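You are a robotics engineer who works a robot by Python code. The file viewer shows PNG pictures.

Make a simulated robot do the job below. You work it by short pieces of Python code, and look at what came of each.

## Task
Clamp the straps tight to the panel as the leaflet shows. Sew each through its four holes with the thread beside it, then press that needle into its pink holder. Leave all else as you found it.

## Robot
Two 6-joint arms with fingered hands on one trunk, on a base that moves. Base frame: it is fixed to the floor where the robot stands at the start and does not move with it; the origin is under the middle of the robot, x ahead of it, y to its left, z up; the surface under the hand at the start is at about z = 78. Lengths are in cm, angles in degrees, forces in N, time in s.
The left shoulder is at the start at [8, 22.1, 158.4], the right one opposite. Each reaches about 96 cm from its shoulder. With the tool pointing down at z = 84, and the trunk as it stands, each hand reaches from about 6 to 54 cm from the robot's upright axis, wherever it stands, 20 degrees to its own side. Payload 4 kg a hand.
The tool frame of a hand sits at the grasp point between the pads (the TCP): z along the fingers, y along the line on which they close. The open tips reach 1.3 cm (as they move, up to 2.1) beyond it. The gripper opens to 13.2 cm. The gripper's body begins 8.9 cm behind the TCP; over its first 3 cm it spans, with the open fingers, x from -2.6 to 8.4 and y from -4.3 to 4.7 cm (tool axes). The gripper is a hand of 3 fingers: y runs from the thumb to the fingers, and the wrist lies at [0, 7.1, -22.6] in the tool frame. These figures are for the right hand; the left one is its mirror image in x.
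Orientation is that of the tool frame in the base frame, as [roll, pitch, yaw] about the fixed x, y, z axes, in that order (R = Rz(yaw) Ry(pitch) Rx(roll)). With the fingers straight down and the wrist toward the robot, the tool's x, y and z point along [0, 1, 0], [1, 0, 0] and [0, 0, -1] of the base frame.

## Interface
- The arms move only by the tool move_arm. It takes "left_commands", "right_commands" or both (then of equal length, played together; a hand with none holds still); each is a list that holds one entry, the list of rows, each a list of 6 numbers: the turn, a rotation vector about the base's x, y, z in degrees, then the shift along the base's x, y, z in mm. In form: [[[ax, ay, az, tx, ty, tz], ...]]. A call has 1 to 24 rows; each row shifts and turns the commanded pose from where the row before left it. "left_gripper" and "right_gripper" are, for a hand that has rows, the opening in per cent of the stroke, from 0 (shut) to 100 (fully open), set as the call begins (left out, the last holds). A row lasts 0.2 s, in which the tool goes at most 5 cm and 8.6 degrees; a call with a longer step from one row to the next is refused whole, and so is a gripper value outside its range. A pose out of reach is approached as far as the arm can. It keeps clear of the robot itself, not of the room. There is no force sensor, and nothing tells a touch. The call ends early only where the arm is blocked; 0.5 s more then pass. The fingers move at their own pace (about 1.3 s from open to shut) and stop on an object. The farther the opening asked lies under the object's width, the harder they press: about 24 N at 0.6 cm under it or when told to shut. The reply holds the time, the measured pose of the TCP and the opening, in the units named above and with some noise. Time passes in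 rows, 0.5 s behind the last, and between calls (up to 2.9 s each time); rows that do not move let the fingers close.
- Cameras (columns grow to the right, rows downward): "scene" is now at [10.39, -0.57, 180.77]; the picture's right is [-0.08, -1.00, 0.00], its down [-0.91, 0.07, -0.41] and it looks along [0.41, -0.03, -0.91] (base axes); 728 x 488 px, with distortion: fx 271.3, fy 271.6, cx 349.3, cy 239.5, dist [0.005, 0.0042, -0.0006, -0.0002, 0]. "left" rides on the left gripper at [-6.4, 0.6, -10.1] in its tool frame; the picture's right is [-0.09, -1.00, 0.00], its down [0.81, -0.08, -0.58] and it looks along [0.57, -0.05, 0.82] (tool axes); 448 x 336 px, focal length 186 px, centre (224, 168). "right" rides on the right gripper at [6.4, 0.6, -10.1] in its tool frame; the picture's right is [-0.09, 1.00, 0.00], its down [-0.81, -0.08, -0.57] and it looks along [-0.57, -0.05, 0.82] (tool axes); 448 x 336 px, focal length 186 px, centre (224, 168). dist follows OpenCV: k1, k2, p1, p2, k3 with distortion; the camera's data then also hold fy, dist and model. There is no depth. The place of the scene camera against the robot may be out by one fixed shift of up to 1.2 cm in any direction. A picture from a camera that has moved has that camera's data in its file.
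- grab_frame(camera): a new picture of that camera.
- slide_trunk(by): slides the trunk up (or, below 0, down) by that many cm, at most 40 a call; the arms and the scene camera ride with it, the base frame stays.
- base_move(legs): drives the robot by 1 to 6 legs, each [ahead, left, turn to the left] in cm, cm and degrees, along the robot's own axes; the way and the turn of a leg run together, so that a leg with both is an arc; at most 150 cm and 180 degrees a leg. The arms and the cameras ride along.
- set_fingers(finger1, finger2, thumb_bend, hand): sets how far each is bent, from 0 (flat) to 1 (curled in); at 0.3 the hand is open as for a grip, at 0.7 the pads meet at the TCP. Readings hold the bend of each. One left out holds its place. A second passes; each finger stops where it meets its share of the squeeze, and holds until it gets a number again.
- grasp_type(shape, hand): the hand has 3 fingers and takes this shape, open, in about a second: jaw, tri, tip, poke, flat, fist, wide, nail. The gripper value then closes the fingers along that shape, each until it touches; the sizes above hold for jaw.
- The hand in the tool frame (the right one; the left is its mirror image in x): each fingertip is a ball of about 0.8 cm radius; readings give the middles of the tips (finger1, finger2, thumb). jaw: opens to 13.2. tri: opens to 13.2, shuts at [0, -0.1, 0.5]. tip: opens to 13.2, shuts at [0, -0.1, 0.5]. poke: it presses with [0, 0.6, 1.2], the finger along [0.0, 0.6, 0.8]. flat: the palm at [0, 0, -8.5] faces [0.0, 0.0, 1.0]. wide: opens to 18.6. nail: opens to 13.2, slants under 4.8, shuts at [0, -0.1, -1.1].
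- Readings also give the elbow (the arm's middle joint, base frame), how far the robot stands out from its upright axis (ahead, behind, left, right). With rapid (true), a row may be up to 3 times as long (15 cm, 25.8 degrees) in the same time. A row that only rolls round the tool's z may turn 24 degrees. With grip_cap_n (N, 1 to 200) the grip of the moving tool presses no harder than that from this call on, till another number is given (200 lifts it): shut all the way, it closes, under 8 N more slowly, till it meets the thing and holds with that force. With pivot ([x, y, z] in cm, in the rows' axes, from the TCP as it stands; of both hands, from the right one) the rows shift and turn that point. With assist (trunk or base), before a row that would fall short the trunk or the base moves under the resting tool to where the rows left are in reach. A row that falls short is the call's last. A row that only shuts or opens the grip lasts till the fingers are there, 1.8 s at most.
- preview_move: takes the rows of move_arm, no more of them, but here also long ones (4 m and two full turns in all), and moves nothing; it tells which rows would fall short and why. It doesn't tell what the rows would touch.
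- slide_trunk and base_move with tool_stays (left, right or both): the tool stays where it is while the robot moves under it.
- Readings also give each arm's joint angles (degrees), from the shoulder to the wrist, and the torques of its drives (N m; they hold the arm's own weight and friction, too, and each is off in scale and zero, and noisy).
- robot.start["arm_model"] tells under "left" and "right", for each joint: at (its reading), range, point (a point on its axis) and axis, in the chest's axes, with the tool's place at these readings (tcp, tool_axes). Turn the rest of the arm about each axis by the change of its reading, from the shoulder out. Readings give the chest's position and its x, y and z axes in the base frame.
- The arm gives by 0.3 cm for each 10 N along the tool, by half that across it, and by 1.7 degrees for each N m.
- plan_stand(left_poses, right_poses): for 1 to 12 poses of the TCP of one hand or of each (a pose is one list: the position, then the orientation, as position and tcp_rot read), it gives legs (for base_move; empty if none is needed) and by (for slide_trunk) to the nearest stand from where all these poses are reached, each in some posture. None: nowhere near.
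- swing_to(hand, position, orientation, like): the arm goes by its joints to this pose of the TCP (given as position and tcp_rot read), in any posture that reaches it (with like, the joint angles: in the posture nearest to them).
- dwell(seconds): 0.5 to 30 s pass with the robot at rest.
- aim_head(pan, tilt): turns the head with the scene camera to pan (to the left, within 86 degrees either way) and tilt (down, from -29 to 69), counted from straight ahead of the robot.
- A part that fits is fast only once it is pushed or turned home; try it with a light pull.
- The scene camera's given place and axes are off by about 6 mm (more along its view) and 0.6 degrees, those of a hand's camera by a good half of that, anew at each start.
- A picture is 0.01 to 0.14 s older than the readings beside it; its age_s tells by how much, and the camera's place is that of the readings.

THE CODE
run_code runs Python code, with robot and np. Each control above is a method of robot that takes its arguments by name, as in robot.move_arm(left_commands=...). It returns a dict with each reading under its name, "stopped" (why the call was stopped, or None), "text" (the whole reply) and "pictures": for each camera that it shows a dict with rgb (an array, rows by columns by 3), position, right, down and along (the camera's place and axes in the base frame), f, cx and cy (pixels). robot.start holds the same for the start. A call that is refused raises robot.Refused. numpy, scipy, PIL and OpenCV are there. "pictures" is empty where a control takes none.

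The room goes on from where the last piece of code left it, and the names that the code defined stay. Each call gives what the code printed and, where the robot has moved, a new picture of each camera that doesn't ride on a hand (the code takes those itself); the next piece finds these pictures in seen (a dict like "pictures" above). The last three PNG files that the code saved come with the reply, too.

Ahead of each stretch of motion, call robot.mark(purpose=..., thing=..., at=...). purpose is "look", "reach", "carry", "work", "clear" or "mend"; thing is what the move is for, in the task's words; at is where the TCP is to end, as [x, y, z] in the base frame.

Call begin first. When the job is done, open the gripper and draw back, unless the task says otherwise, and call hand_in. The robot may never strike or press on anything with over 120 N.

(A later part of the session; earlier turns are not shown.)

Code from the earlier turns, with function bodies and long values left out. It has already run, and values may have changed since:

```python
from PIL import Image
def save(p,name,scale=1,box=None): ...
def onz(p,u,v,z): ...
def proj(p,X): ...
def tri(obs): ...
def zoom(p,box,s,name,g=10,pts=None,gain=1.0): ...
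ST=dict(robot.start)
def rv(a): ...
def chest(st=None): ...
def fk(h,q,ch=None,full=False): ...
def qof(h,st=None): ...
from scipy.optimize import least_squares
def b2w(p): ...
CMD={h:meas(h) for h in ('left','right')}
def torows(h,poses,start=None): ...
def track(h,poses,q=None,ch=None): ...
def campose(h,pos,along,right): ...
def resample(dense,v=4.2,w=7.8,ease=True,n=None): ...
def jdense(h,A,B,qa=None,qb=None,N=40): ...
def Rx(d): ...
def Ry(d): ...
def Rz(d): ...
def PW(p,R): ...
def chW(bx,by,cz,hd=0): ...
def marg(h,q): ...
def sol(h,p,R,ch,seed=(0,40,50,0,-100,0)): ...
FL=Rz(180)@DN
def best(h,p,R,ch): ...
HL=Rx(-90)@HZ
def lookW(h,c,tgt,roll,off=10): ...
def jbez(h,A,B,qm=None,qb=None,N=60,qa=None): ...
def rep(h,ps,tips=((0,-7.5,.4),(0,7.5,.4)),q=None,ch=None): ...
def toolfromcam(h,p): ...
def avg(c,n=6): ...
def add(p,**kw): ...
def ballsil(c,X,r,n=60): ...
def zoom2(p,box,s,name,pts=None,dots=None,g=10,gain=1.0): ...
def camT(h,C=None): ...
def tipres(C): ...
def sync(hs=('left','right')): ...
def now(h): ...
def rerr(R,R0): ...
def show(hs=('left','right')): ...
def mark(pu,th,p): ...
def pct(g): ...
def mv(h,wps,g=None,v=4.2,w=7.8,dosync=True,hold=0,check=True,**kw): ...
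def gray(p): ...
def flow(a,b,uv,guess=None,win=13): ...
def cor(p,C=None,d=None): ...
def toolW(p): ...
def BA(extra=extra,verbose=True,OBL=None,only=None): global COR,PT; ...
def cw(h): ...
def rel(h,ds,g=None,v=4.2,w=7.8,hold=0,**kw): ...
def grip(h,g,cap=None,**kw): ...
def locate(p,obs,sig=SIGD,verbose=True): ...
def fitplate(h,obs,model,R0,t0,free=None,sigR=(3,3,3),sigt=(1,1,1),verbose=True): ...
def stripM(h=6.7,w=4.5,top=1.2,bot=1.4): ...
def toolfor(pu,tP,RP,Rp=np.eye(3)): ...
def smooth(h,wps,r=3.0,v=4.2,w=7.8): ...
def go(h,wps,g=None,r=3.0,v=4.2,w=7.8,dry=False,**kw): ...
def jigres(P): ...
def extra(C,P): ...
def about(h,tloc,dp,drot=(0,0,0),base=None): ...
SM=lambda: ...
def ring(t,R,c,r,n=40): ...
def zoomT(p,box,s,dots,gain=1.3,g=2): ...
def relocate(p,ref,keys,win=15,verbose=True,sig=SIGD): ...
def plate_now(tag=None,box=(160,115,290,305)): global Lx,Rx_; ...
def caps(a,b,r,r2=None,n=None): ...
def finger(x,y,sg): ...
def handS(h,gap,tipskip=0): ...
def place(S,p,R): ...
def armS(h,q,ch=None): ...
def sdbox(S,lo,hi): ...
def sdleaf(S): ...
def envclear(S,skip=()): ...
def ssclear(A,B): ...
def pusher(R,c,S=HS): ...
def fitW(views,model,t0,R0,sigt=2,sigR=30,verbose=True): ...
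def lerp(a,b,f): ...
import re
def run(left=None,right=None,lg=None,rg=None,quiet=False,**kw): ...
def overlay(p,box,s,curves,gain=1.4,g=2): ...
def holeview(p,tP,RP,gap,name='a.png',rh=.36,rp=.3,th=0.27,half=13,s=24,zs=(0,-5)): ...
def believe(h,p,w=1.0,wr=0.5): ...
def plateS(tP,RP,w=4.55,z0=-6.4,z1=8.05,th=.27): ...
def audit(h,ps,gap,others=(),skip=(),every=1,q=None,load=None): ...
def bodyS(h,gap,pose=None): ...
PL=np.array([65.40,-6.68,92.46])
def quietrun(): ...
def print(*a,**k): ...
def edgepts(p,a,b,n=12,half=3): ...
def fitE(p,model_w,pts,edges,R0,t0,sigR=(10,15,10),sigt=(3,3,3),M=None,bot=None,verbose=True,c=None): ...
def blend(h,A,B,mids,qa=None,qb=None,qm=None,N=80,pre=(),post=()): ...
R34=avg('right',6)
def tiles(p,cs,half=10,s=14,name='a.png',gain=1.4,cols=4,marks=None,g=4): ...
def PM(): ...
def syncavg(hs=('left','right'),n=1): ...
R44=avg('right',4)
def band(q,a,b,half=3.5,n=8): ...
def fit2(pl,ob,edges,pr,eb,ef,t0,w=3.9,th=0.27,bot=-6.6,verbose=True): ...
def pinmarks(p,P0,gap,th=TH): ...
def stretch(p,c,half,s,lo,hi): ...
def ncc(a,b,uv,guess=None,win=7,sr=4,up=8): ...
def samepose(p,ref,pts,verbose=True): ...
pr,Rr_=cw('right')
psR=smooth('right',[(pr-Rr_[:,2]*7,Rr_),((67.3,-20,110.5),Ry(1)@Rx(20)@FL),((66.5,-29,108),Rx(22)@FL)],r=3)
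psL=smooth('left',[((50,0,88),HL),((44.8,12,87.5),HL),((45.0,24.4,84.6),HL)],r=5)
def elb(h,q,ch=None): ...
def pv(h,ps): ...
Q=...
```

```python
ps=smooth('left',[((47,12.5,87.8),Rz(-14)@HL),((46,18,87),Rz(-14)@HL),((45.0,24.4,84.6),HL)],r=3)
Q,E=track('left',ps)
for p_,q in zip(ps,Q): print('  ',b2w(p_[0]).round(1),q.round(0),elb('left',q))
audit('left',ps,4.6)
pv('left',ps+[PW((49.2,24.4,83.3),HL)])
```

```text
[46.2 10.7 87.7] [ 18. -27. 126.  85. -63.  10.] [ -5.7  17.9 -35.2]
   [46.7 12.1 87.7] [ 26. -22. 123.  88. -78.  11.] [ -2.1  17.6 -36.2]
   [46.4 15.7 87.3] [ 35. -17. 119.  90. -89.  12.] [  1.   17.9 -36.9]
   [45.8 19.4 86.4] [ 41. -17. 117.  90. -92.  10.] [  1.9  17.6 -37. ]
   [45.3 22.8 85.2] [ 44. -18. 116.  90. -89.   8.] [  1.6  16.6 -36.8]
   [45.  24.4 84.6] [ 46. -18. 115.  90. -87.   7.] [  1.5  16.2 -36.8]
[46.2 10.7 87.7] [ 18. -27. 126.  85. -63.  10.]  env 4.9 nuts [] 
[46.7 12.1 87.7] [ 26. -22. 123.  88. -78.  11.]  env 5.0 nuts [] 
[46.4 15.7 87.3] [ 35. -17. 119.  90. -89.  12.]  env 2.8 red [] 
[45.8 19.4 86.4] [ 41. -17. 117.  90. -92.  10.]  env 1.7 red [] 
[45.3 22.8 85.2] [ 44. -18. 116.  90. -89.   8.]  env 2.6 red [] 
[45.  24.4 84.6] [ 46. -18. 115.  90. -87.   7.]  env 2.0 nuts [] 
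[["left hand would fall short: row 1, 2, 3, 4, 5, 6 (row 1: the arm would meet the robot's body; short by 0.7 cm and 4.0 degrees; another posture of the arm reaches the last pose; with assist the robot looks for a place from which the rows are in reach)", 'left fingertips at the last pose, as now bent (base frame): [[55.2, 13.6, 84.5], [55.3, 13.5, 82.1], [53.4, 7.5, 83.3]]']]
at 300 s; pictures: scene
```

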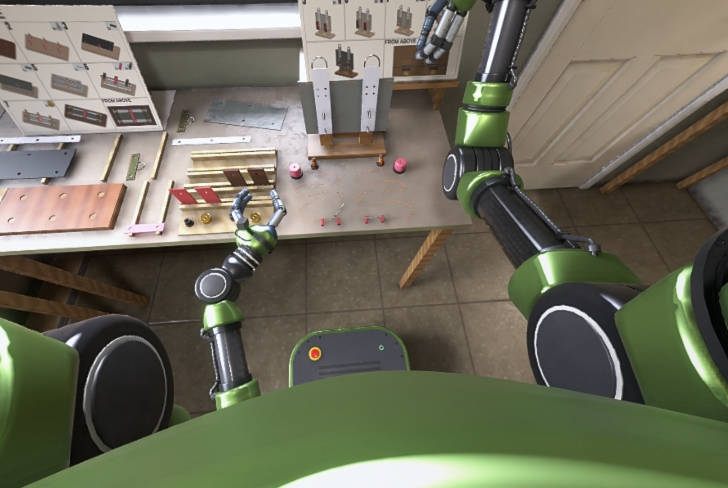

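```python
ps=smooth('left',[((50,12,90.3),Rz(-6)@HL),((49.5,19,90.6),Rz(-6)@HL),((48.9,24.4,90.2),HL)],r=3)
ps2=ps+[PW((49.15,24.4,z),HL) for z in (87,83.3)]
Q,E=track('left',ps2)
for p_,q in zip(ps2,Q): print('  ',b2w(p_[0]).round(1),q.round(0),elb('left',q))
audit('left',ps,4.6)
pv('left',ps2)
```

```text
[47.3 10.7 88.5] [ 16. -26. 127.  83. -59.  13.] [ -5.2  18.6 -35.4]
   [49.5 12.6 90.1] [ 21. -19. 125.  83. -68.  17.] [ -1.1  18.9 -36.6]
   [49.7 15.9 90.5] [ 28. -16. 123.  85. -75.  18.] [  1.   18.9 -37. ]
   [49.4 19.3 90.5] [ 34. -14. 122.  87. -80.  18.] [  2.5  19.  -37.2]
   [49.1 22.7 90.3] [ 38. -13. 121.  87. -81.  18.] [  3.2  19.  -37.3]
   [48.9 24.4 90.2] [ 40. -13. 120.  87. -81.  17.] [  3.5  19.1 -37.4]
   [49.2 24.4 87. ] [ 40. -14. 115.  88. -81.  12.] [  3.3  18.9 -37.3]
   [49.2 24.4 83.3] [ 40. -14. 109.  89. -81.   6.] [  3.2  18.8 -37.3]
[47.3 10.7 88.5] [ 16. -26. 127.  83. -59.  13.]  env 5.5 brown [] 
[49.5 12.6 90.1] [ 21. -19. 125.  83. -68.  17.]  env 3.4 brown [] 
[49.7 15.9 90.5] [ 28. -16. 123.  85. -75.  18.]  env 1.9 red [] 
[49.4 19.3 90.5] [ 34. -14. 122.  87. -80.  18.]  env 1.2 red [] 
[49.1 22.7 90.3] [ 38. -13. 121.  87. -81.  18.]  env 1.0 red [] 
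[48.9 24.4 90.2] [ 40. -13. 120.  87. -81.  17.]  env 0.9 red [] 
[["left hand would fall short: row 1, 2, 3, 4, 5, 6 (row 1: the arm would meet the robot's body; short by 1.4 cm and 2.0 degrees; another posture of the arm reaches the last pose; with assist the robot looks for a place from which the rows are in reach)", 'left fingertips at the last pose, as now bent (base frame): [[55.2, 13.7, 84.5], [55.2, 13.5, 82.1], [53.4, 7.5, 83.3]]']]
at 303 s; pictures: scene
```

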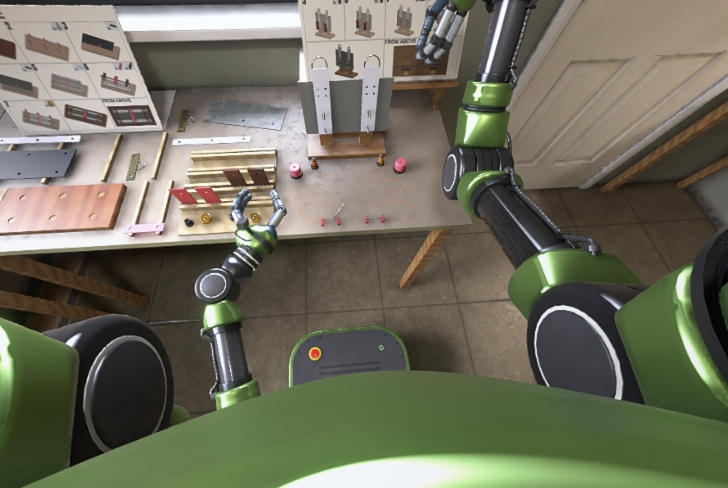

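```python
seq=[(50,3,88),(57,5,92),(57,24.4,92),(49.2,24.4,90.3),(49.2,24.4,83.3),(45,24.4,84)]
ps=[PW(x,HL) for x in seq];Q,E=track('left',ps)
for p_,q in zip(ps,Q): print('  ',b2w(p_[0]).round(1),q.round(0),elb('left',q))
pv('left',ps)
seq=[(50,9,89),(52,14,90.5),(49.2,24.4,90.3)]
ps=[PW(x,HL) for x in seq];Q,E=track('left',ps)
for p_,q in zip(ps,Q): print('  ',b2w(p_[0]).round(1),q.round(0),elb('left',q))
pv('left',ps)
```

```text
[50.  3. 88.] [ -7. -23. 124.  74. -36.  19.] [ -4.   23.4 -36. ]
   [57.  5. 92.] [ -2. -11. 121.  67. -44.  31.] [  3.8  22.3 -37.5]
   [57.  24.4 92. ] [ 31.  -2. 113.  84. -74.  22.] [  9.   23.4 -37.6]
   [49.2 24.4 90.3] [ 40. -13. 120.  87. -81.  18.] [  3.7  19.3 -37.4]
   [49.2 24.4 83.3] [ 40. -14. 109.  89. -81.   6.] [  3.2  18.8 -37.3]
   [45.  24.4 84. ] [ 46. -18. 114.  90. -87.   6.] [  1.5  16.2 -36.8]
[['every row is in reach', 'left fingertips at the last pose, as now bent (base frame): [[51.2, 14.8, 85.2], [51.2, 14.6, 82.8], [49.4, 8.6, 84.0]]']]
   [50.  9. 89.] [  8. -23. 126.  79. -50.  17.] [ -3.6  20.5 -36.1]
   [52.  14.  90.5] [ 18. -17. 124.  80. -60.  20.] [  0.2  19.8 -36.9]
   [49.2 24.4 90.3] [ 40. -13. 120.  87. -81.  18.] [  3.7  19.3 -37.4]
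[['every row is in reach', 'left fingertips at the last pose, as now bent (base frame): [[55.2, 13.6, 91.5], [55.3, 13.5, 89.1], [53.5, 7.5, 90.3]]']]
at 306 s; pictures: scene
```

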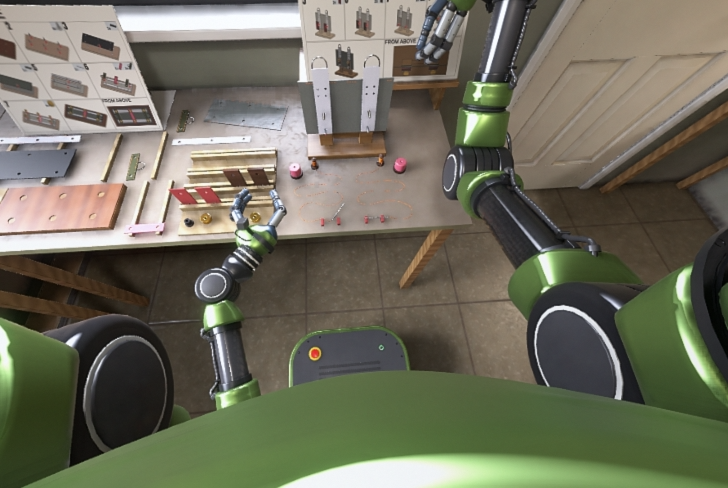

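```python
ps=smooth('left',[((49.5,9,89),HL),((51.5,14,90.5),HL),((47.6,24.4,89.9),HL)],r=2.5)
Q,E=track('left',ps);print([elb('left',q).tolist() for q in Q])
audit('left',ps,4.6)
mark('reach','first red pad',(49.15,24.4,83.3))
run(left=ps)
L56=avg('left',8);save(L56,'b.png',2.5)
```

```text
[[-5.8, 19.7, -35.3], [-2.4, 19.8, -36.4], [-0.3, 19.2, -36.8], [0.7, 18.4, -36.9], [2.1, 18.1, -37.1], [2.8, 18.3, -37.2]]
[47.8  9.5 88.3] [ 10. -26. 127.  82. -52.  13.]  env 5.2 brown [] 
[50.4 11.4 89.7] [ 13. -21. 126.  80. -56.  18.]  env 2.7 brown [] 
[51.  15.1 90.4] [ 21. -18. 125.  81. -63.  19.]  env 2.2 red [] 
[49.7 18.9 90.2] [ 30. -17. 124.  84. -72.  17.]  env 0.9 red [] 
[48.3 22.6 90. ] [ 38. -16. 122.  87. -79.  17.]  env 0.8 red [] 
[47.6 24.4 89.9] [ 42. -15. 121.  88. -83.  17.]  env 1.1 red [] 
t 307.8
left W [47.63 24.4  89.93] err [0.03 0.   0.03] rot err [0.07 0.3  0.06] gap 4.66 q [ 42.6 -15.2 121.9  88.2 -83.7  16.8]
at 308 s; pictures: scene, b.png
```

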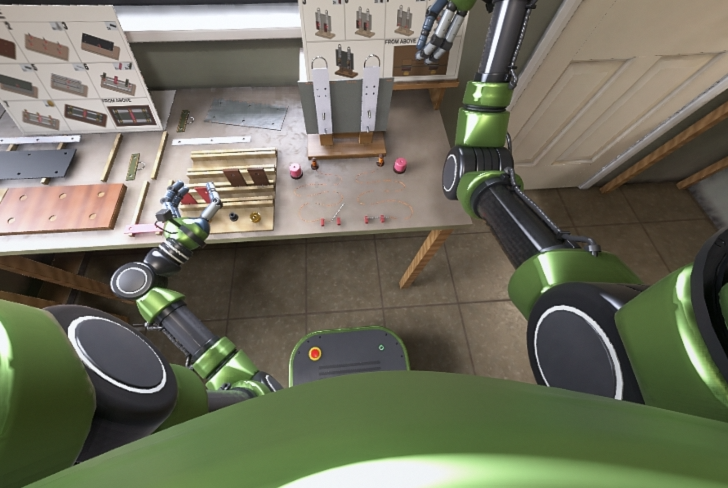

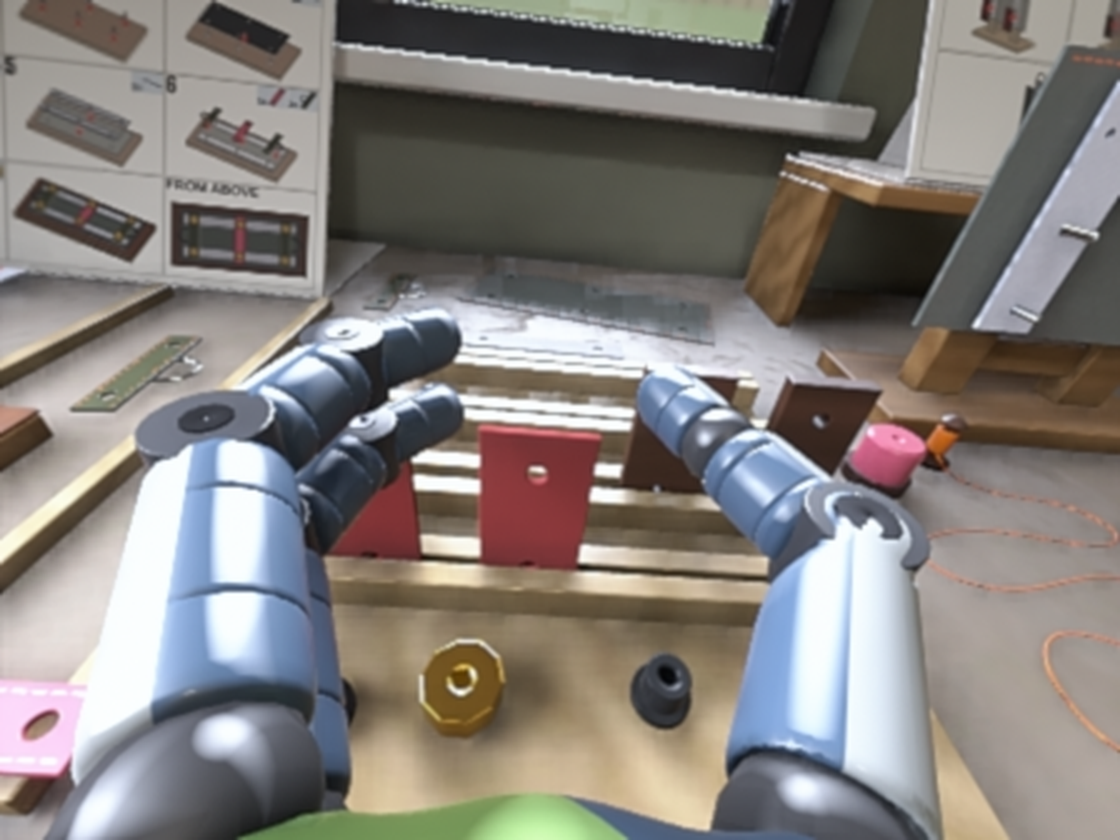

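```python
zoom2(L56,(150,160,290,300),8,'a.png',pts=[PT[k] for k in ('r1TR','r2TL','r2TR','r2u','n1','c2','c1')],gain=1.3);
```

```text
at 308 s; pictures: a.png
```

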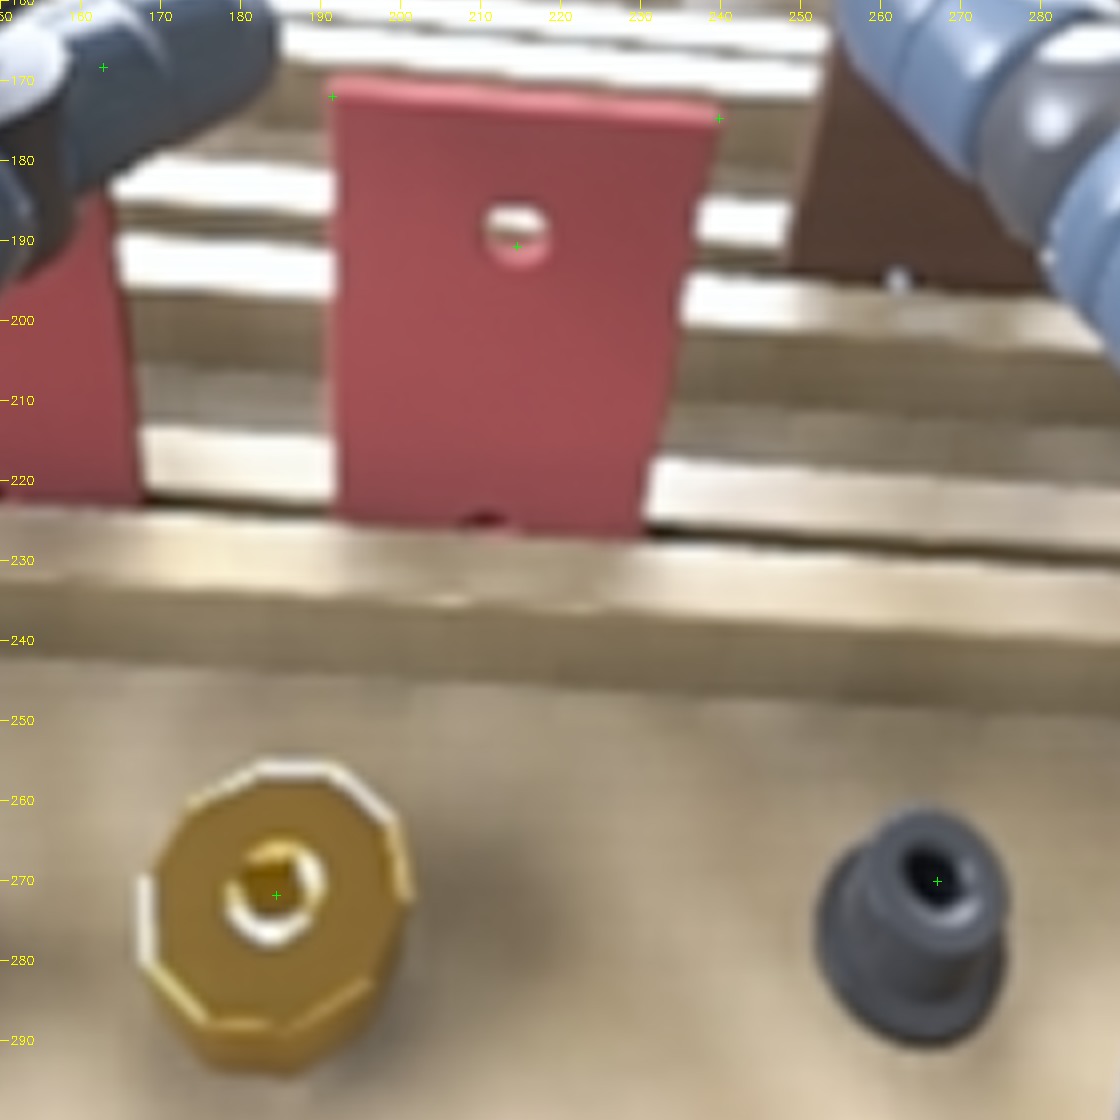

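```python
def fitP(p,c,pts,edges,R0,t0,w=4.0,top=1.7,bot=-6.7,sigR=(5,5,5),sigt=(2,2,2),sw=0.03,st=0.2,verbose=True,hs=5.0):
    """plate pose in the frame of camera c; edges L,R,T,B; holes u,l"""
    def line(a,b,e,s):
        A,B=proj(c,np.array([a,b]));d=(B-A)/np.linalg.norm(B-A);return ((e-A)@[-d[1],d[0]])/(s*np.sqrt(len(e)/2))
    def f(x):
        R=R0@rv(np.radians(x[3:6]));t=t0+x[:3];T=lambda *v:t+R@np.array(v,float);ww=w/2+x[6];r=[]
        for k,v in pts.items(): r+=list((proj(c,T(0,0,{'u':0,'l':-hs}[k]))-v[:2])/(v[2] if len(v)>2 else .3))
        for k,e in edges.items():
            a,b={'L':(T(0,ww,-5),T(0,ww,1)),'R':(T(0,-ww,-5),T(0,-ww,1)),'B':(T(0,ww,bot+x[7]),T(0,-ww,bot+x[7])),'T':(T(0,ww,top+x[8]),T(0,-ww,top+x[8]))}[k]
            r+=list(line(a,b,e,.2))
        return np.r_[r,x[:3]/sigt,x[3:6]/sigR,x[6]/sw,x[7]/st,x[8]/st]
    s=least_squares(f,np.zeros(9));R=R0@rv(np.radians(s.x[3:6]));t=t0+s.x[:3]
    if verbose: print('u',t,'rot(roll,pitch,twist)',s.x[3:6],'w,bot,top',w+2*s.x[6],bot+s.x[7],top+s.x[8],'sd',np.sqrt(np.diag(np.linalg.inv(s.jac.T@s.jac)))[:6],'res',s.fun[:2*len(pts)].round(1),np.sqrt(np.mean(s.fun[2*len(pts):-9]**2)).round(2))
    return t,R
p=L56
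E={'L':edgepts(p,(191.4,174),(191.9,221)),'R':edgepts(p,(239.5,178),(230.8,224)),'T':edgepts(p,(195,172.4),(237,175.6),half=1.5)}
t,R=fitP(p,cor(p),{'u':(214.7,189.5),'l':(210.7,227.4,1.0)},E,np.eye(3),np.array([49.6,24.55,85.4]))
for z in (0,-2,-5): print(t+R@[0.15,0,z])
print(toolW(p)[0],cw('left')[0])
```

```text
u [49.51 24.58 85.54] rot(roll,pitch,twist) [0.28 0.73 0.43] w,bot,top 3.968641414596926 -6.7 1.7327824701273198 sd [0.19 0.01 0.17 0.27 1.19 1.04] res [-1.   0.1  0.3 -1.1] 0.66
[49.66 24.58 85.53]
[49.63 24.59 83.53]
[49.6  24.6  80.54]
[47.61 24.46 89.92] [47.6 24.4 89.9]
at 308 s; pictures: none, as the robot has not moved
```

```python
Rg=Ry(1.3)@HL
go('left',[((48.3,24.4,84.6),Rg),((49.25,24.4,83.3),Rg)],r=0.8,v=1.8)
L57=avg('left',8);save(L57,'b.png',2.5)
```

```text
t 312.3
left W [49.12 24.54 83.26] err [-0.13  0.14 -0.04] rot err [ 0.2   0.14 -0.01] gap 4.66 q [ 40.4 -14.2 110.7  88.1 -81.3   7.3]
at 312 s; pictures: scene, b.png
```

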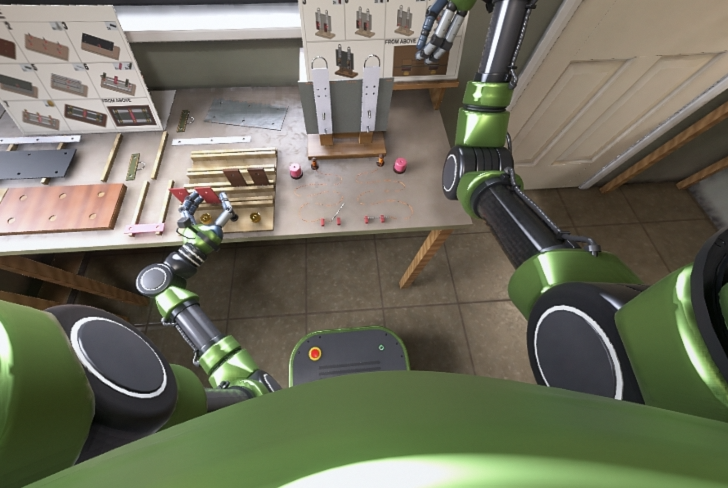

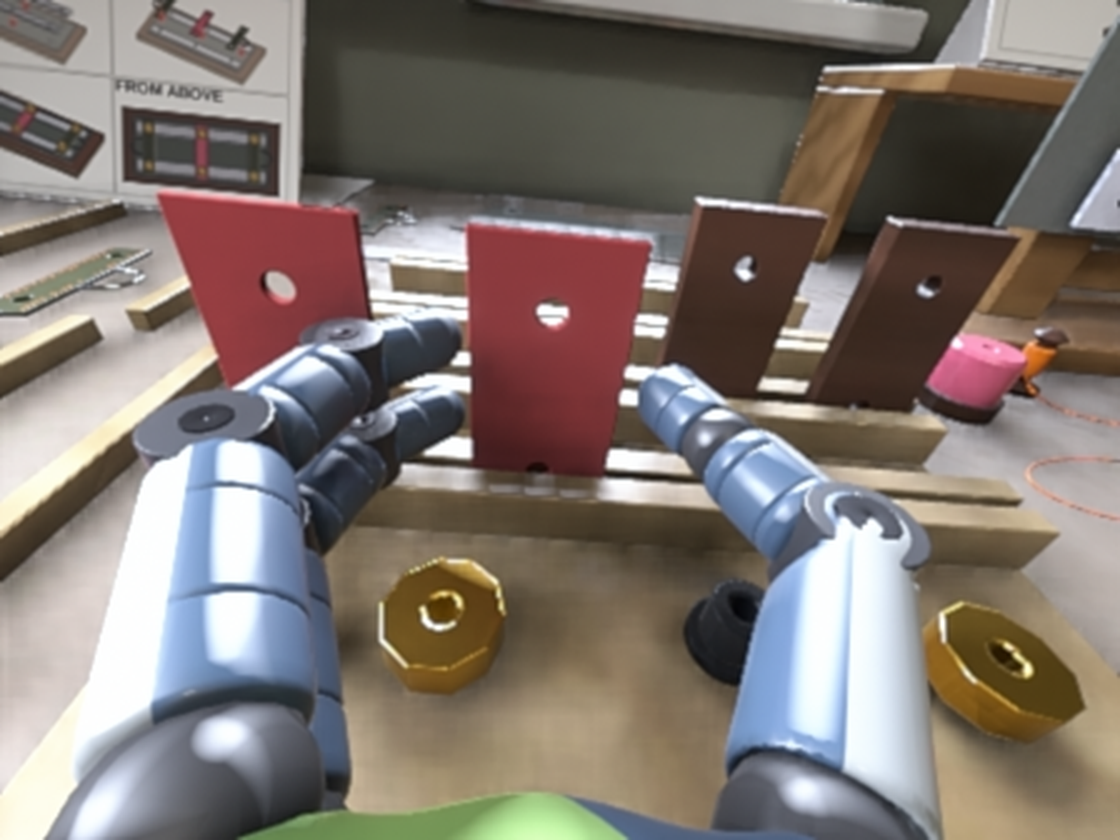

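```python
p=L57;cL=camT('left')
E={'L':edgepts(p,(187.3,93),(189.4,183)),'R':edgepts(p,(259.5,99),(242,186)),'T':edgepts(p,(192,90.5),(255,97),half=2)}
zoom(p,(170,75,350,200),6,'a.png',gain=1.3)
tP,RP=fitP(p,cL,{'u':(221.0,125.5)},E,HL.T,np.array([-2.2,0,0.3]))
for z in (0,-2.2,-5): print(tP+RP@[0.15,0,z])
print(ST['left_fingertips'])
print(tri([(cor(L56),214.7,189.5),(cor(L57),221.0,125.5)]))
print('n1',tri([(cor(L56),184.3,271.3),(cor(L57),176.8,243.8)]),'c2',tri([(cor(L56),267,270),(cor(L57),298,241)]))
```

```text
u [-2.23  0.08  0.23] rot(roll,pitch,twist) [ 0.07 -1.85  0.35] w,bot,top 3.9928142407369664 -6.7 1.8747599443463947 sd [0.07 0.01 0.16 0.17 0.94 1.33] res [-0.1 -0.1] 0.51
[-2.24  0.09  0.38]
[-0.04  0.09  0.45]
[2.76 0.09 0.54]
[[-1.2, 3.17, 0.47], [1.2, 3.12, 0.62], [0.04, -3.19, 0.36]]
(array([49.74, 24.57, 85.33]), [[-0.3, -0.0], [0.4, 0.0]])
n1 (array([45.47, 26.71, 79.26]), [[-0.6, 0.3], [0.9, -0.4]]) c2 (array([45.46, 19.46, 80.25]), [[0.1, 0.2], [-0.2, -0.2]])
at 312 s; pictures: a.png
```

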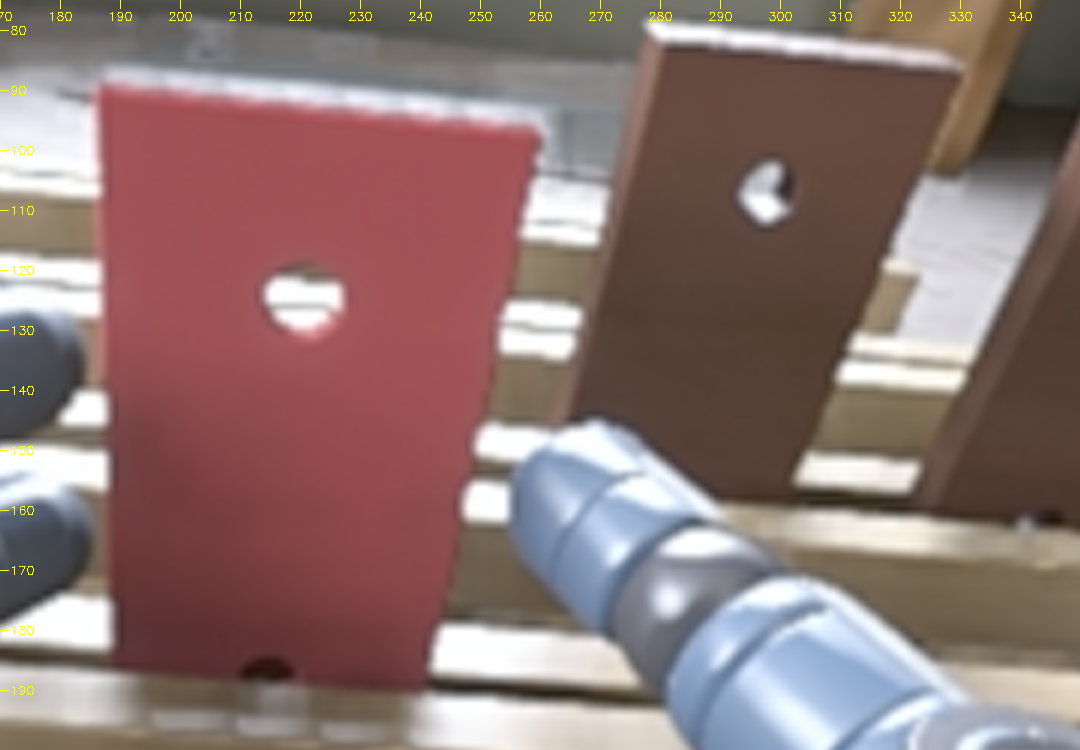

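```python
pl,Rl=cw('left');tg=(pl+[0.1,0.05,0],Rl)
r=run(left=[PW(*tg)]*5,lg=0,grip_cap_n=15)
print(r['left_fingertips'])
assert r['left_finger_gap']>3.2
mark('carry','first red pad',(67.0,-18.7,90.3))
rel('left',[(0.05,0,3.0)],v=1.2)
L58=avg('left',8);save(L58,'b.png',2.5)
```

```text
t 316.6
left W [49.62 24.35 83.37] err [ 0.27 -0.1   0.07] rot err [ 0.16  0.07 -0.03] gap 3.26 q [ 40.  -13.8 110.5  88.  -81.    7.5]
[[-1.18, 2.23, 0.44], [1.19, 2.33, 0.5], [-0.01, -2.42, 0.33]]
t 317.8
left W [49.83 24.32 85.83] err [ 0.43 -0.13 -0.47] rot err [-0.03  0.45 -0.02] gap 2.91 q [ 39.7 -13.6 114.8  87.2 -80.9  12.4]
at 318 s; pictures: scene, b.png
```

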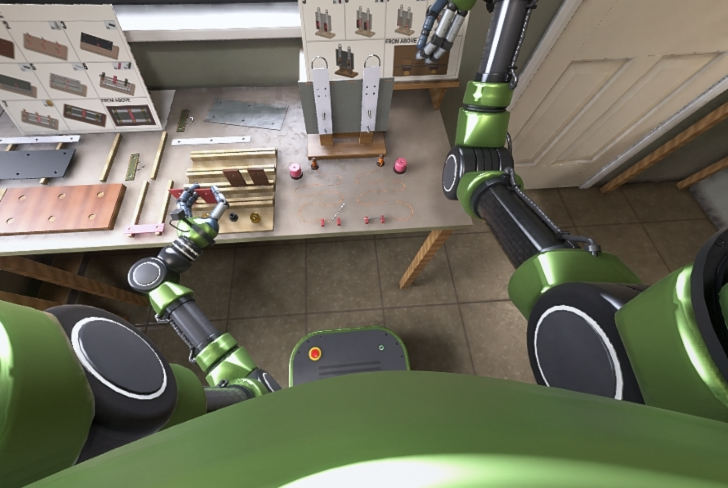

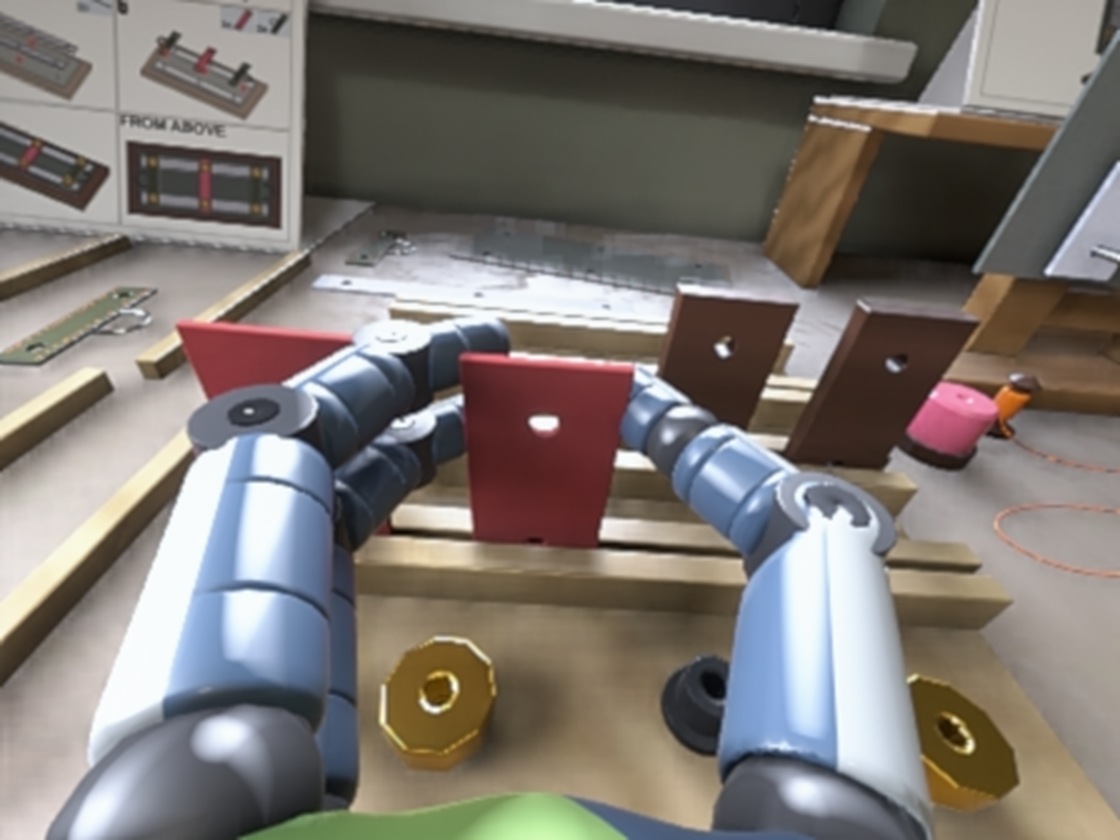

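```python
mark('mend','first red pad',(49.0,24.45,83.3))
pl,Rl=cw('left')
r=run(left=[PW(pl+[0,0,-0.3],Rl)]*3,lg=pct(4.7))
L59=avg('left',10);save(L59,'b.png',2.5);zoom(L59,(150,120,330,260),6,'a.png',gain=1.3);
```

```text
t 319.1
left W [49.45 24.54 85.96] err [ 0.05  0.09 -0.04] rot err [0.08 0.17 0.14] gap 4.93 q [ 40.2 -13.8 114.9  87.3 -81.4  12. ]
at 319 s; pictures: scene, b.png, a.png
```

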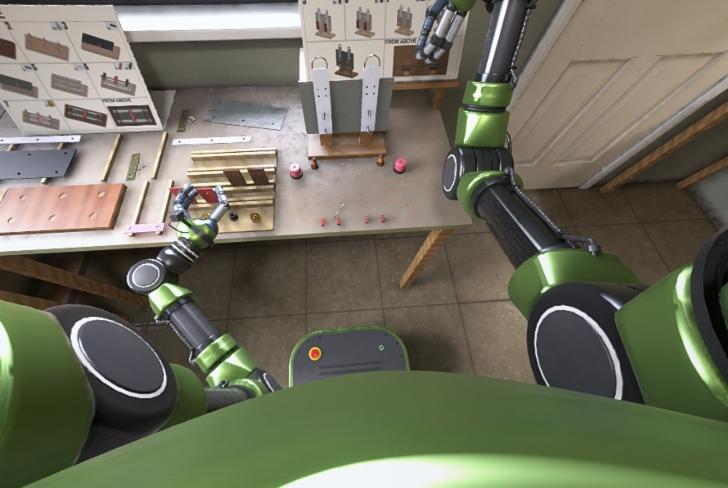

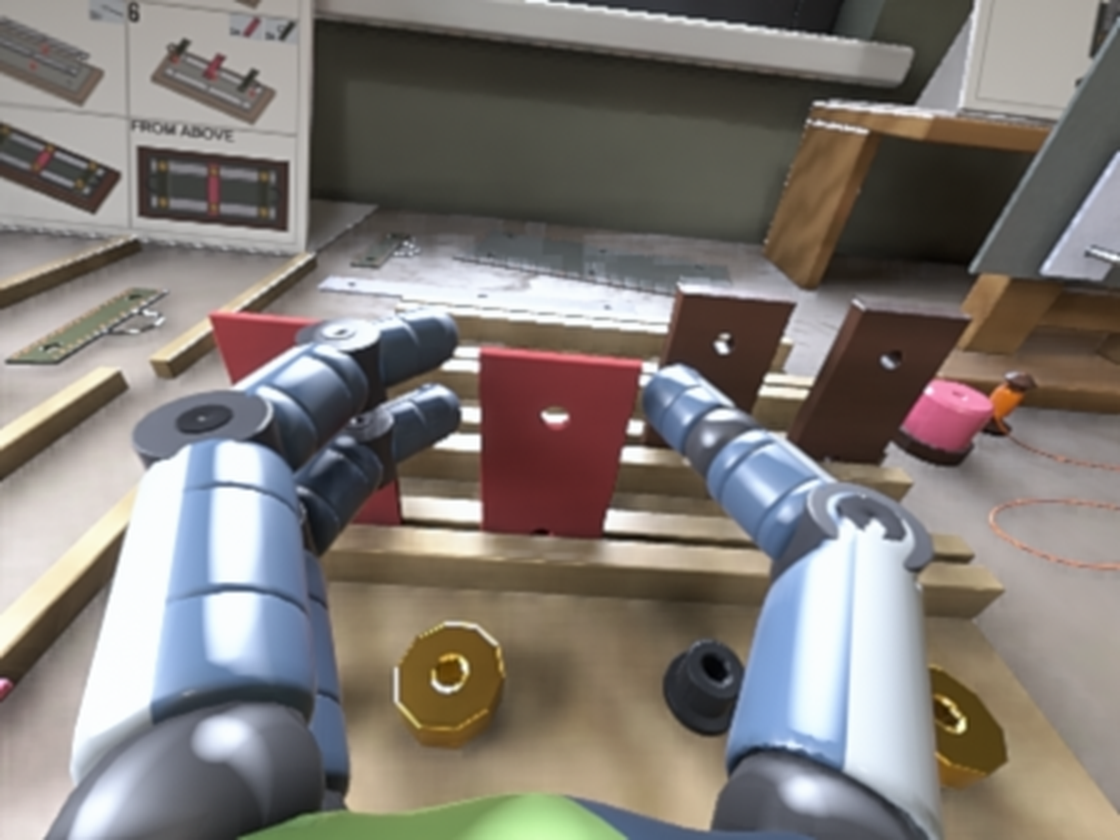

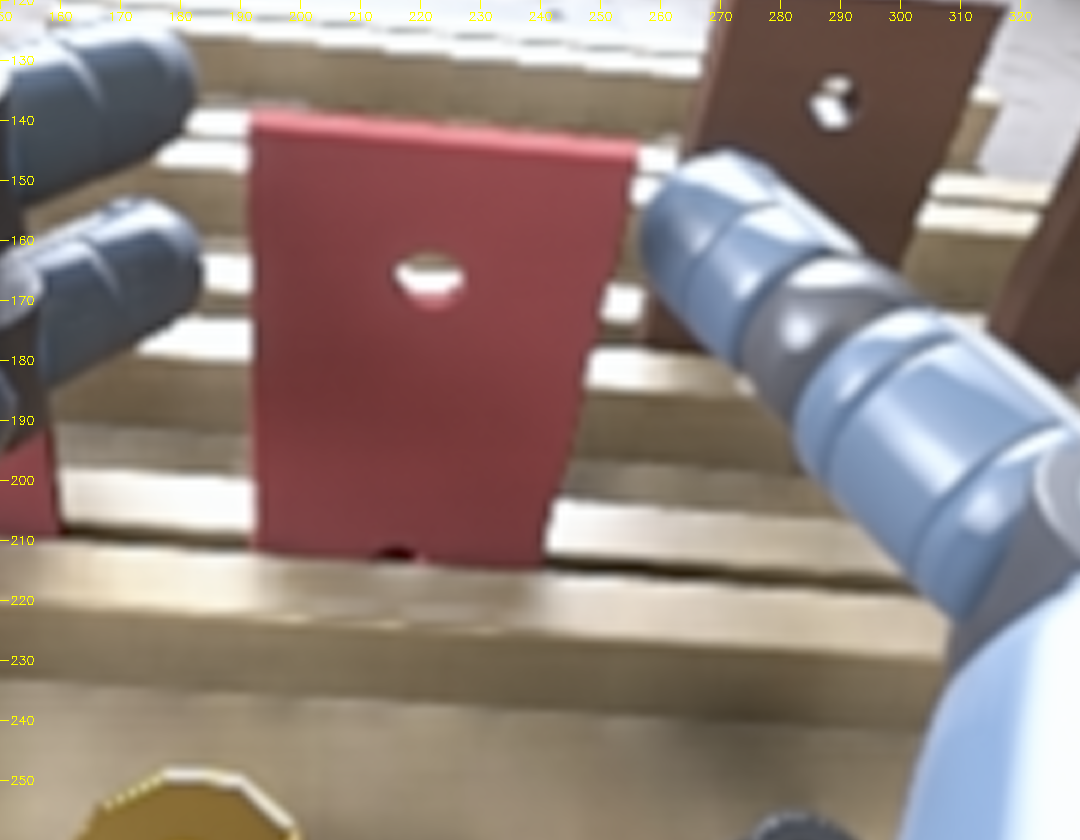

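```python
Image.fromarray(np.vstack([
 tiles(L56,[(328.5,168.3),(184.3,271.3),(267,270),(358,173),(436,95),(413,127),(191.5,172),(240,175)],half=9,s=9,cols=8,name=None),
 tiles(L57,[(371.3,114.5),(176.8,243.8),(298,241),(395,137),(297.7,107),(403,263),(187,90),(260,97)],half=9,s=9,cols=8,name=None),
 tiles(L59,[(356.3,144),(179.8,269.6),(286.5,266),(384,158),(289.3,137.2),(380,285),(191.5,142),(256,147)],half=9,s=9,cols=8,name=None)])).save('a.png')
zoom2(R44,(250,0,360,150),7,'b.png',pts=[PT[k] for k in ('r2TR','c2','n1','n2','b2u','b1u','railFR')],gain=0.9);
zoom2(R34,(300,0,420,140),7,'c.png',pts=[PT[k] for k in ('r2TR','r2TL','r2u','r1TR','c2','n1','n2','b1u')],gain=0.9);
```

```text
at 319 s; pictures: a.png, b.png, c.png
```

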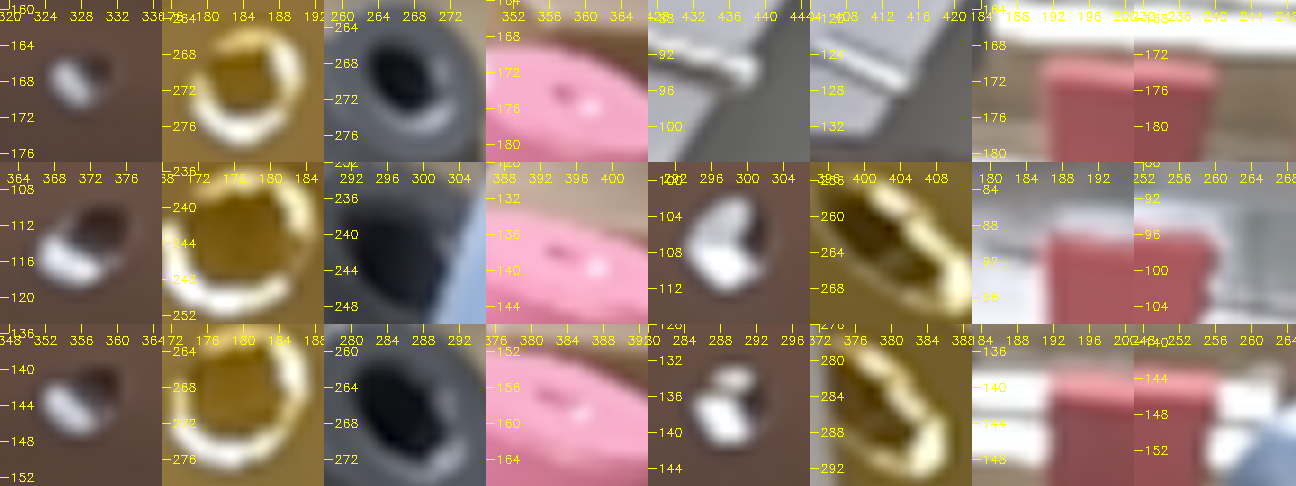

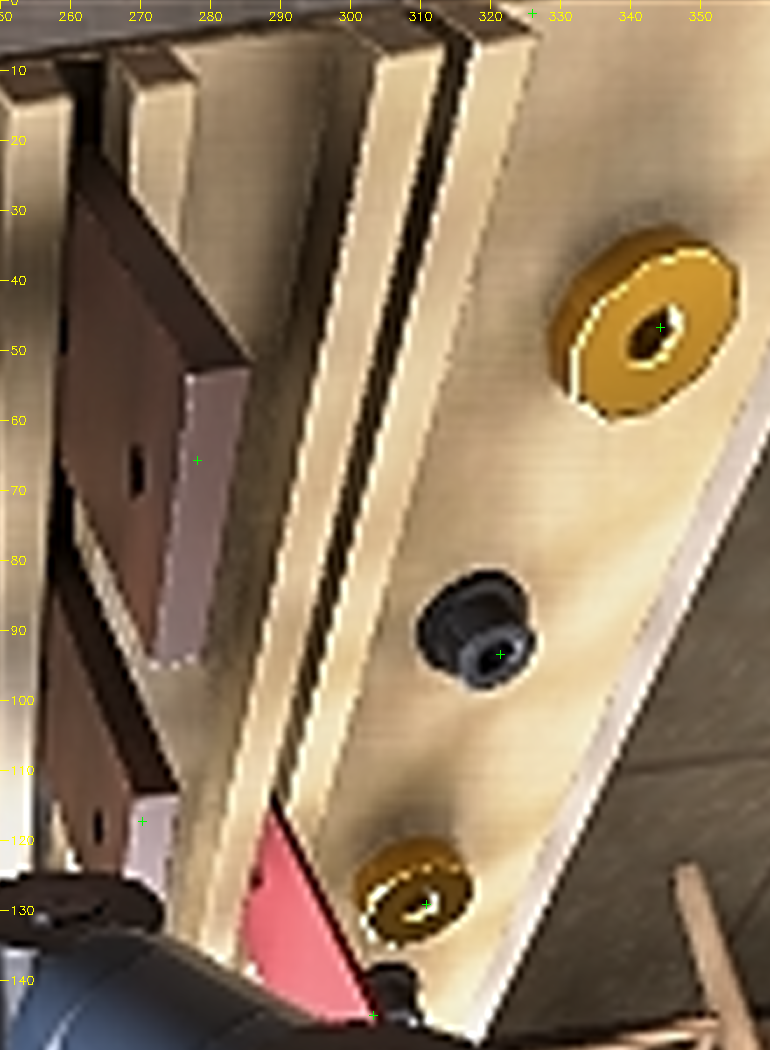

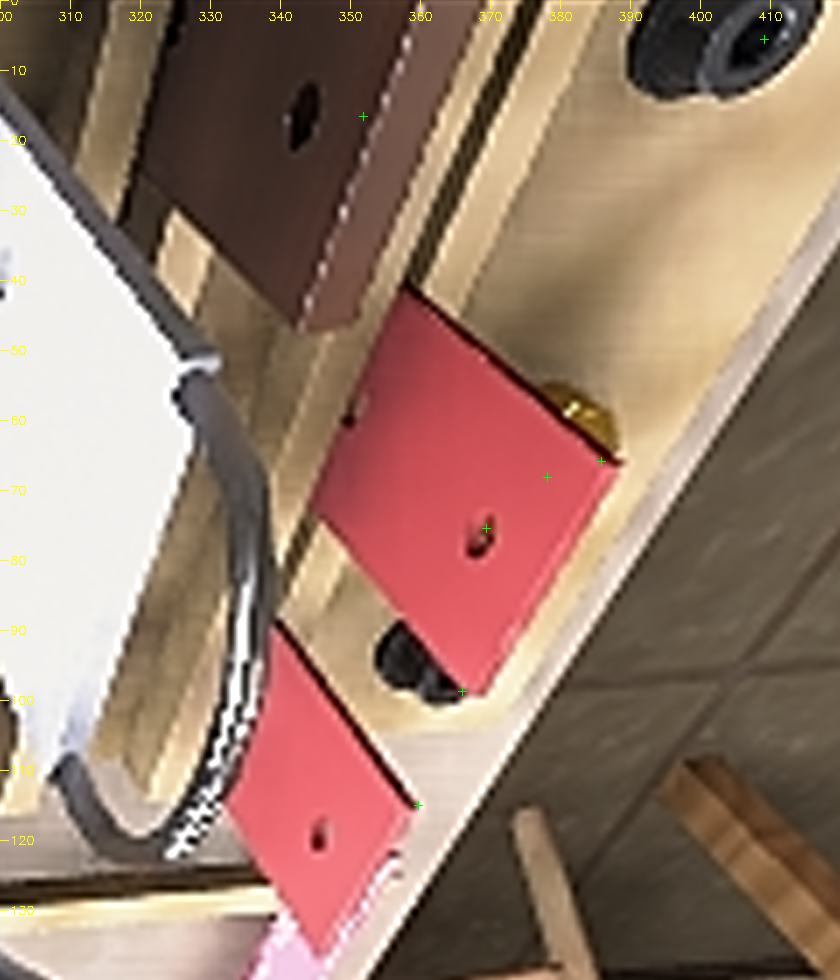

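```python
def miniBA(views,known={},sig=np.array([.06,.06,.06,.15,.15,.15]),verbose=True):
    """views: [(pic,{name:(u,v)})]; refines camera deltas and points"""
    names=sorted({k for p,o in views for k in o if k not in known});X0=[]
    for k in names:
        ob=[(cor(p,None,np.zeros(6)),*o[k][:2]) for p,o in views if k in o];assert len(ob)>1,k;X0.append(tri(ob)[0])
    n=len(views)
    def f(x):
        P=dict(zip(names,x[6*n:].reshape(-1,3)));P.update(known);r=[]
        for i,(p,o) in enumerate(views):
            c=cor(p,None,x[6*i:6*i+6])
            r+=list(((proj(c,np.array([P[k] for k in o]))-[v[:2] for v in o.values()])/np.array([[v[2] if len(v)>2 else .5] for v in o.values()])).ravel());r+=list(x[6*i:6*i+6]/sig)
        return np.array(r)
    s=least_squares(f,np.r_[np.zeros(6*n),np.ravel(X0)],loss='soft_l1',f_scale=2)
    C=np.sqrt(np.diag(np.linalg.inv(s.jac.T@s.jac)))
    for i,(p,o) in enumerate(views):
        p['d']=s.x[6*i:6*i+6]
        if verbose: print('cam',i,p['d'])
    P=dict(zip(names,s.x[6*n:].reshape(-1,3)))
    if verbose:
        for j,k in enumerate(names): print(k,P[k],'sd',C[6*n+3*j:6*n+3*j+3],[ (proj(cor(p),P[k])-o[k][:2]).round(1).tolist() for p,o in views if k in o])
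    return P
V=[(L56,{'b2u':(328.3,168.0),'n1':(184.2,271.6),'c2':(266.6,270),'hL':(357.3,174.3),'TL':(191.4,172.2),'TR':(240,175.6),'u':(214.7,189.5),'LuT':(438,94.5),'LlT':(414.3,127.5)}),
(L57,{'b2u':(371.2,114.4),'n1':(176.6,244),'c2':(298,241.5,1),'hL':(394.3,138.3),'TL':(186.7,89.6),'TR':(260.3,96.8),'u':(221,125.3),'b1u':(297.7,107),'n2':(403.5,263.5)}),
(L59,{'b2u':(356.3,143.8),'n1':(179.6,269.7),'c2':(286,266.5),'hL':(382.5,157.3),'b1u':(289.3,137.2),'n2':(380,285.5)}),
(R34,{'TR':(389,66),'TL':(369,99.5),'c2':(408.5,5.5,1)}),
(R44,{'n2':(343.5,47.5),'c2':(320.5,93.5),'n1':(309.7,129)})]
P=miniBA(V,{'LuT':PL,'LlT':PL+[0,0,-5]})
print(np.linalg.norm(P['TL']-P['TR']))
for p_ in (L57,L59): print(toolW(p_)[0])
```

```text
cam 0 [-0.01  0.    0.02  0.02  0.05 -0.08]
cam 1 [ 0.11 -0.03 -0.01 -0.03  0.01  0.11]
cam 2 [-0.06  0.03 -0.03  0.06 -0.05 -0.08]
cam 3 [-0.01  0.01  0.    0.01  0.01 -0.01]
cam 4 [-0.02 -0.03  0.01 -0.06  0.05  0.05]
TL [49.45 26.54 87.33] sd [0.07 0.04 0.05] [[0.1, -0.3], [-0.2, 0.1], [0.1, -0.2]]
TR [49.45 22.6  87.33] sd [0.07 0.04 0.05] [[-0.1, -0.1], [0.2, 0.1], [-0.0, 0.3]]
b1u [54.53 18.28 85.49] sd [0.41 0.18 0.16] [[0.0, 0.0], [-0.0, -0.0]]
b2u [54.53 11.89 85.44] sd [0.23 0.19 0.11] [[-0.2, 0.1], [-0.1, 0.2], [0.3, -0.3]]
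c2 [45.47 19.49 80.28] sd [0.05 0.05 0.08] [[0.1, -0.3], [-0.7, 0.5], [0.2, 0.2], [-0.2, -0.1], [-0.0, 0.2]]
hL [59.8   2.98 81.3 ] sd [0.42 0.43 0.24] [[0.2, 0.3], [-0.1, -0.1], [-0.1, -0.1]]
n1 [45.02 26.57 80.14] sd [0.06 0.04 0.11] [[0.0, 0.5], [-0.0, -0.3], [-0.0, -0.1], [-0.0, -0.1]]
n2 [44.55 13.43 80.19] sd [0.05 0.07 0.07] [[0.2, -0.5], [-0.5, 0.4], [0.3, -0.2]]
u [49.64 24.56 85.43] sd [0.17 0.04 0.1 ] [[-0.2, -0.0], [0.1, 0.0]]
3.947897077770028
[49.23 24.5  83.25]
[49.4  24.57 85.93]
at 319 s; pictures: none, as the robot has not moved
```

```python
p=L59;c=cor(p)
for k,uv in {'TL':(191.7,141.5),'TR':(256.2,147.0)}.items(): print(k,onz(c,*uv,87.33))
print('back top',onz(c,191.9,138.7,87.33),onz(c,256,144.0,87.33))
E={'L':edgepts(p,(191.8,145),(192.4,208)),'R':edgepts(p,(255.6,150),(240.8,211)),'T':edgepts(p,(195,141.8),(253,146.8),half=1.5)}
t,R=fitP(p,c,{'u':(221.5,166.7)},E,np.eye(3),np.array([49.5,24.55,85.43]),w=3.95,top=1.87,sw=0.02,st=0.03,sigt=(1,1,0.05))
for z in (1.87,0,-2.1,-5): print(t+R@[0.1,0,z])
def ballring(c,ctr,r=0.8):
    d=ctr-c['position'];d/=np.linalg.norm(d);a=np.cross(d,[1,0,0.]);a/=np.linalg.norm(a);b=np.cross(d,a)
    return proj(c,np.array([ctr+r*(a*np.cos(t)+b*np.sin(t)) for t in np.linspace(0,6.28,50)]))
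tips=np.array(ST['left_fingertips']);print(tips)
Image.fromarray(overlay(p,(150,110,310,200),8,[(ballring(cL,x),(255,0,0)) for x in tips],g=10,gain=1.2)).save('a.png')
```

```text
TL [48.95 26.28 87.33]
TR [48.93 22.47 87.33]
back top [49.29 26.31 87.33] [49.3  22.43 87.33]
u [49.27 24.36 85.43] rot(roll,pitch,twist) [ 0.01 -4.07 -0.43] w,bot,top 3.9744767843575626 -6.7 1.8395756255974374 sd [0.06 0.01 0.04 0.2  0.88 0.81] res [0.5 0.9] 0.42
[49.23 24.36 87.3 ]
[49.37 24.36 85.44]
[49.51 24.36 83.34]
[49.72 24.36 80.45]
[[-1.23  3.28  0.49]
 [ 1.21  3.22  0.47]
 [ 0.02 -3.31  0.51]]
at 319 s; pictures: a.png
```

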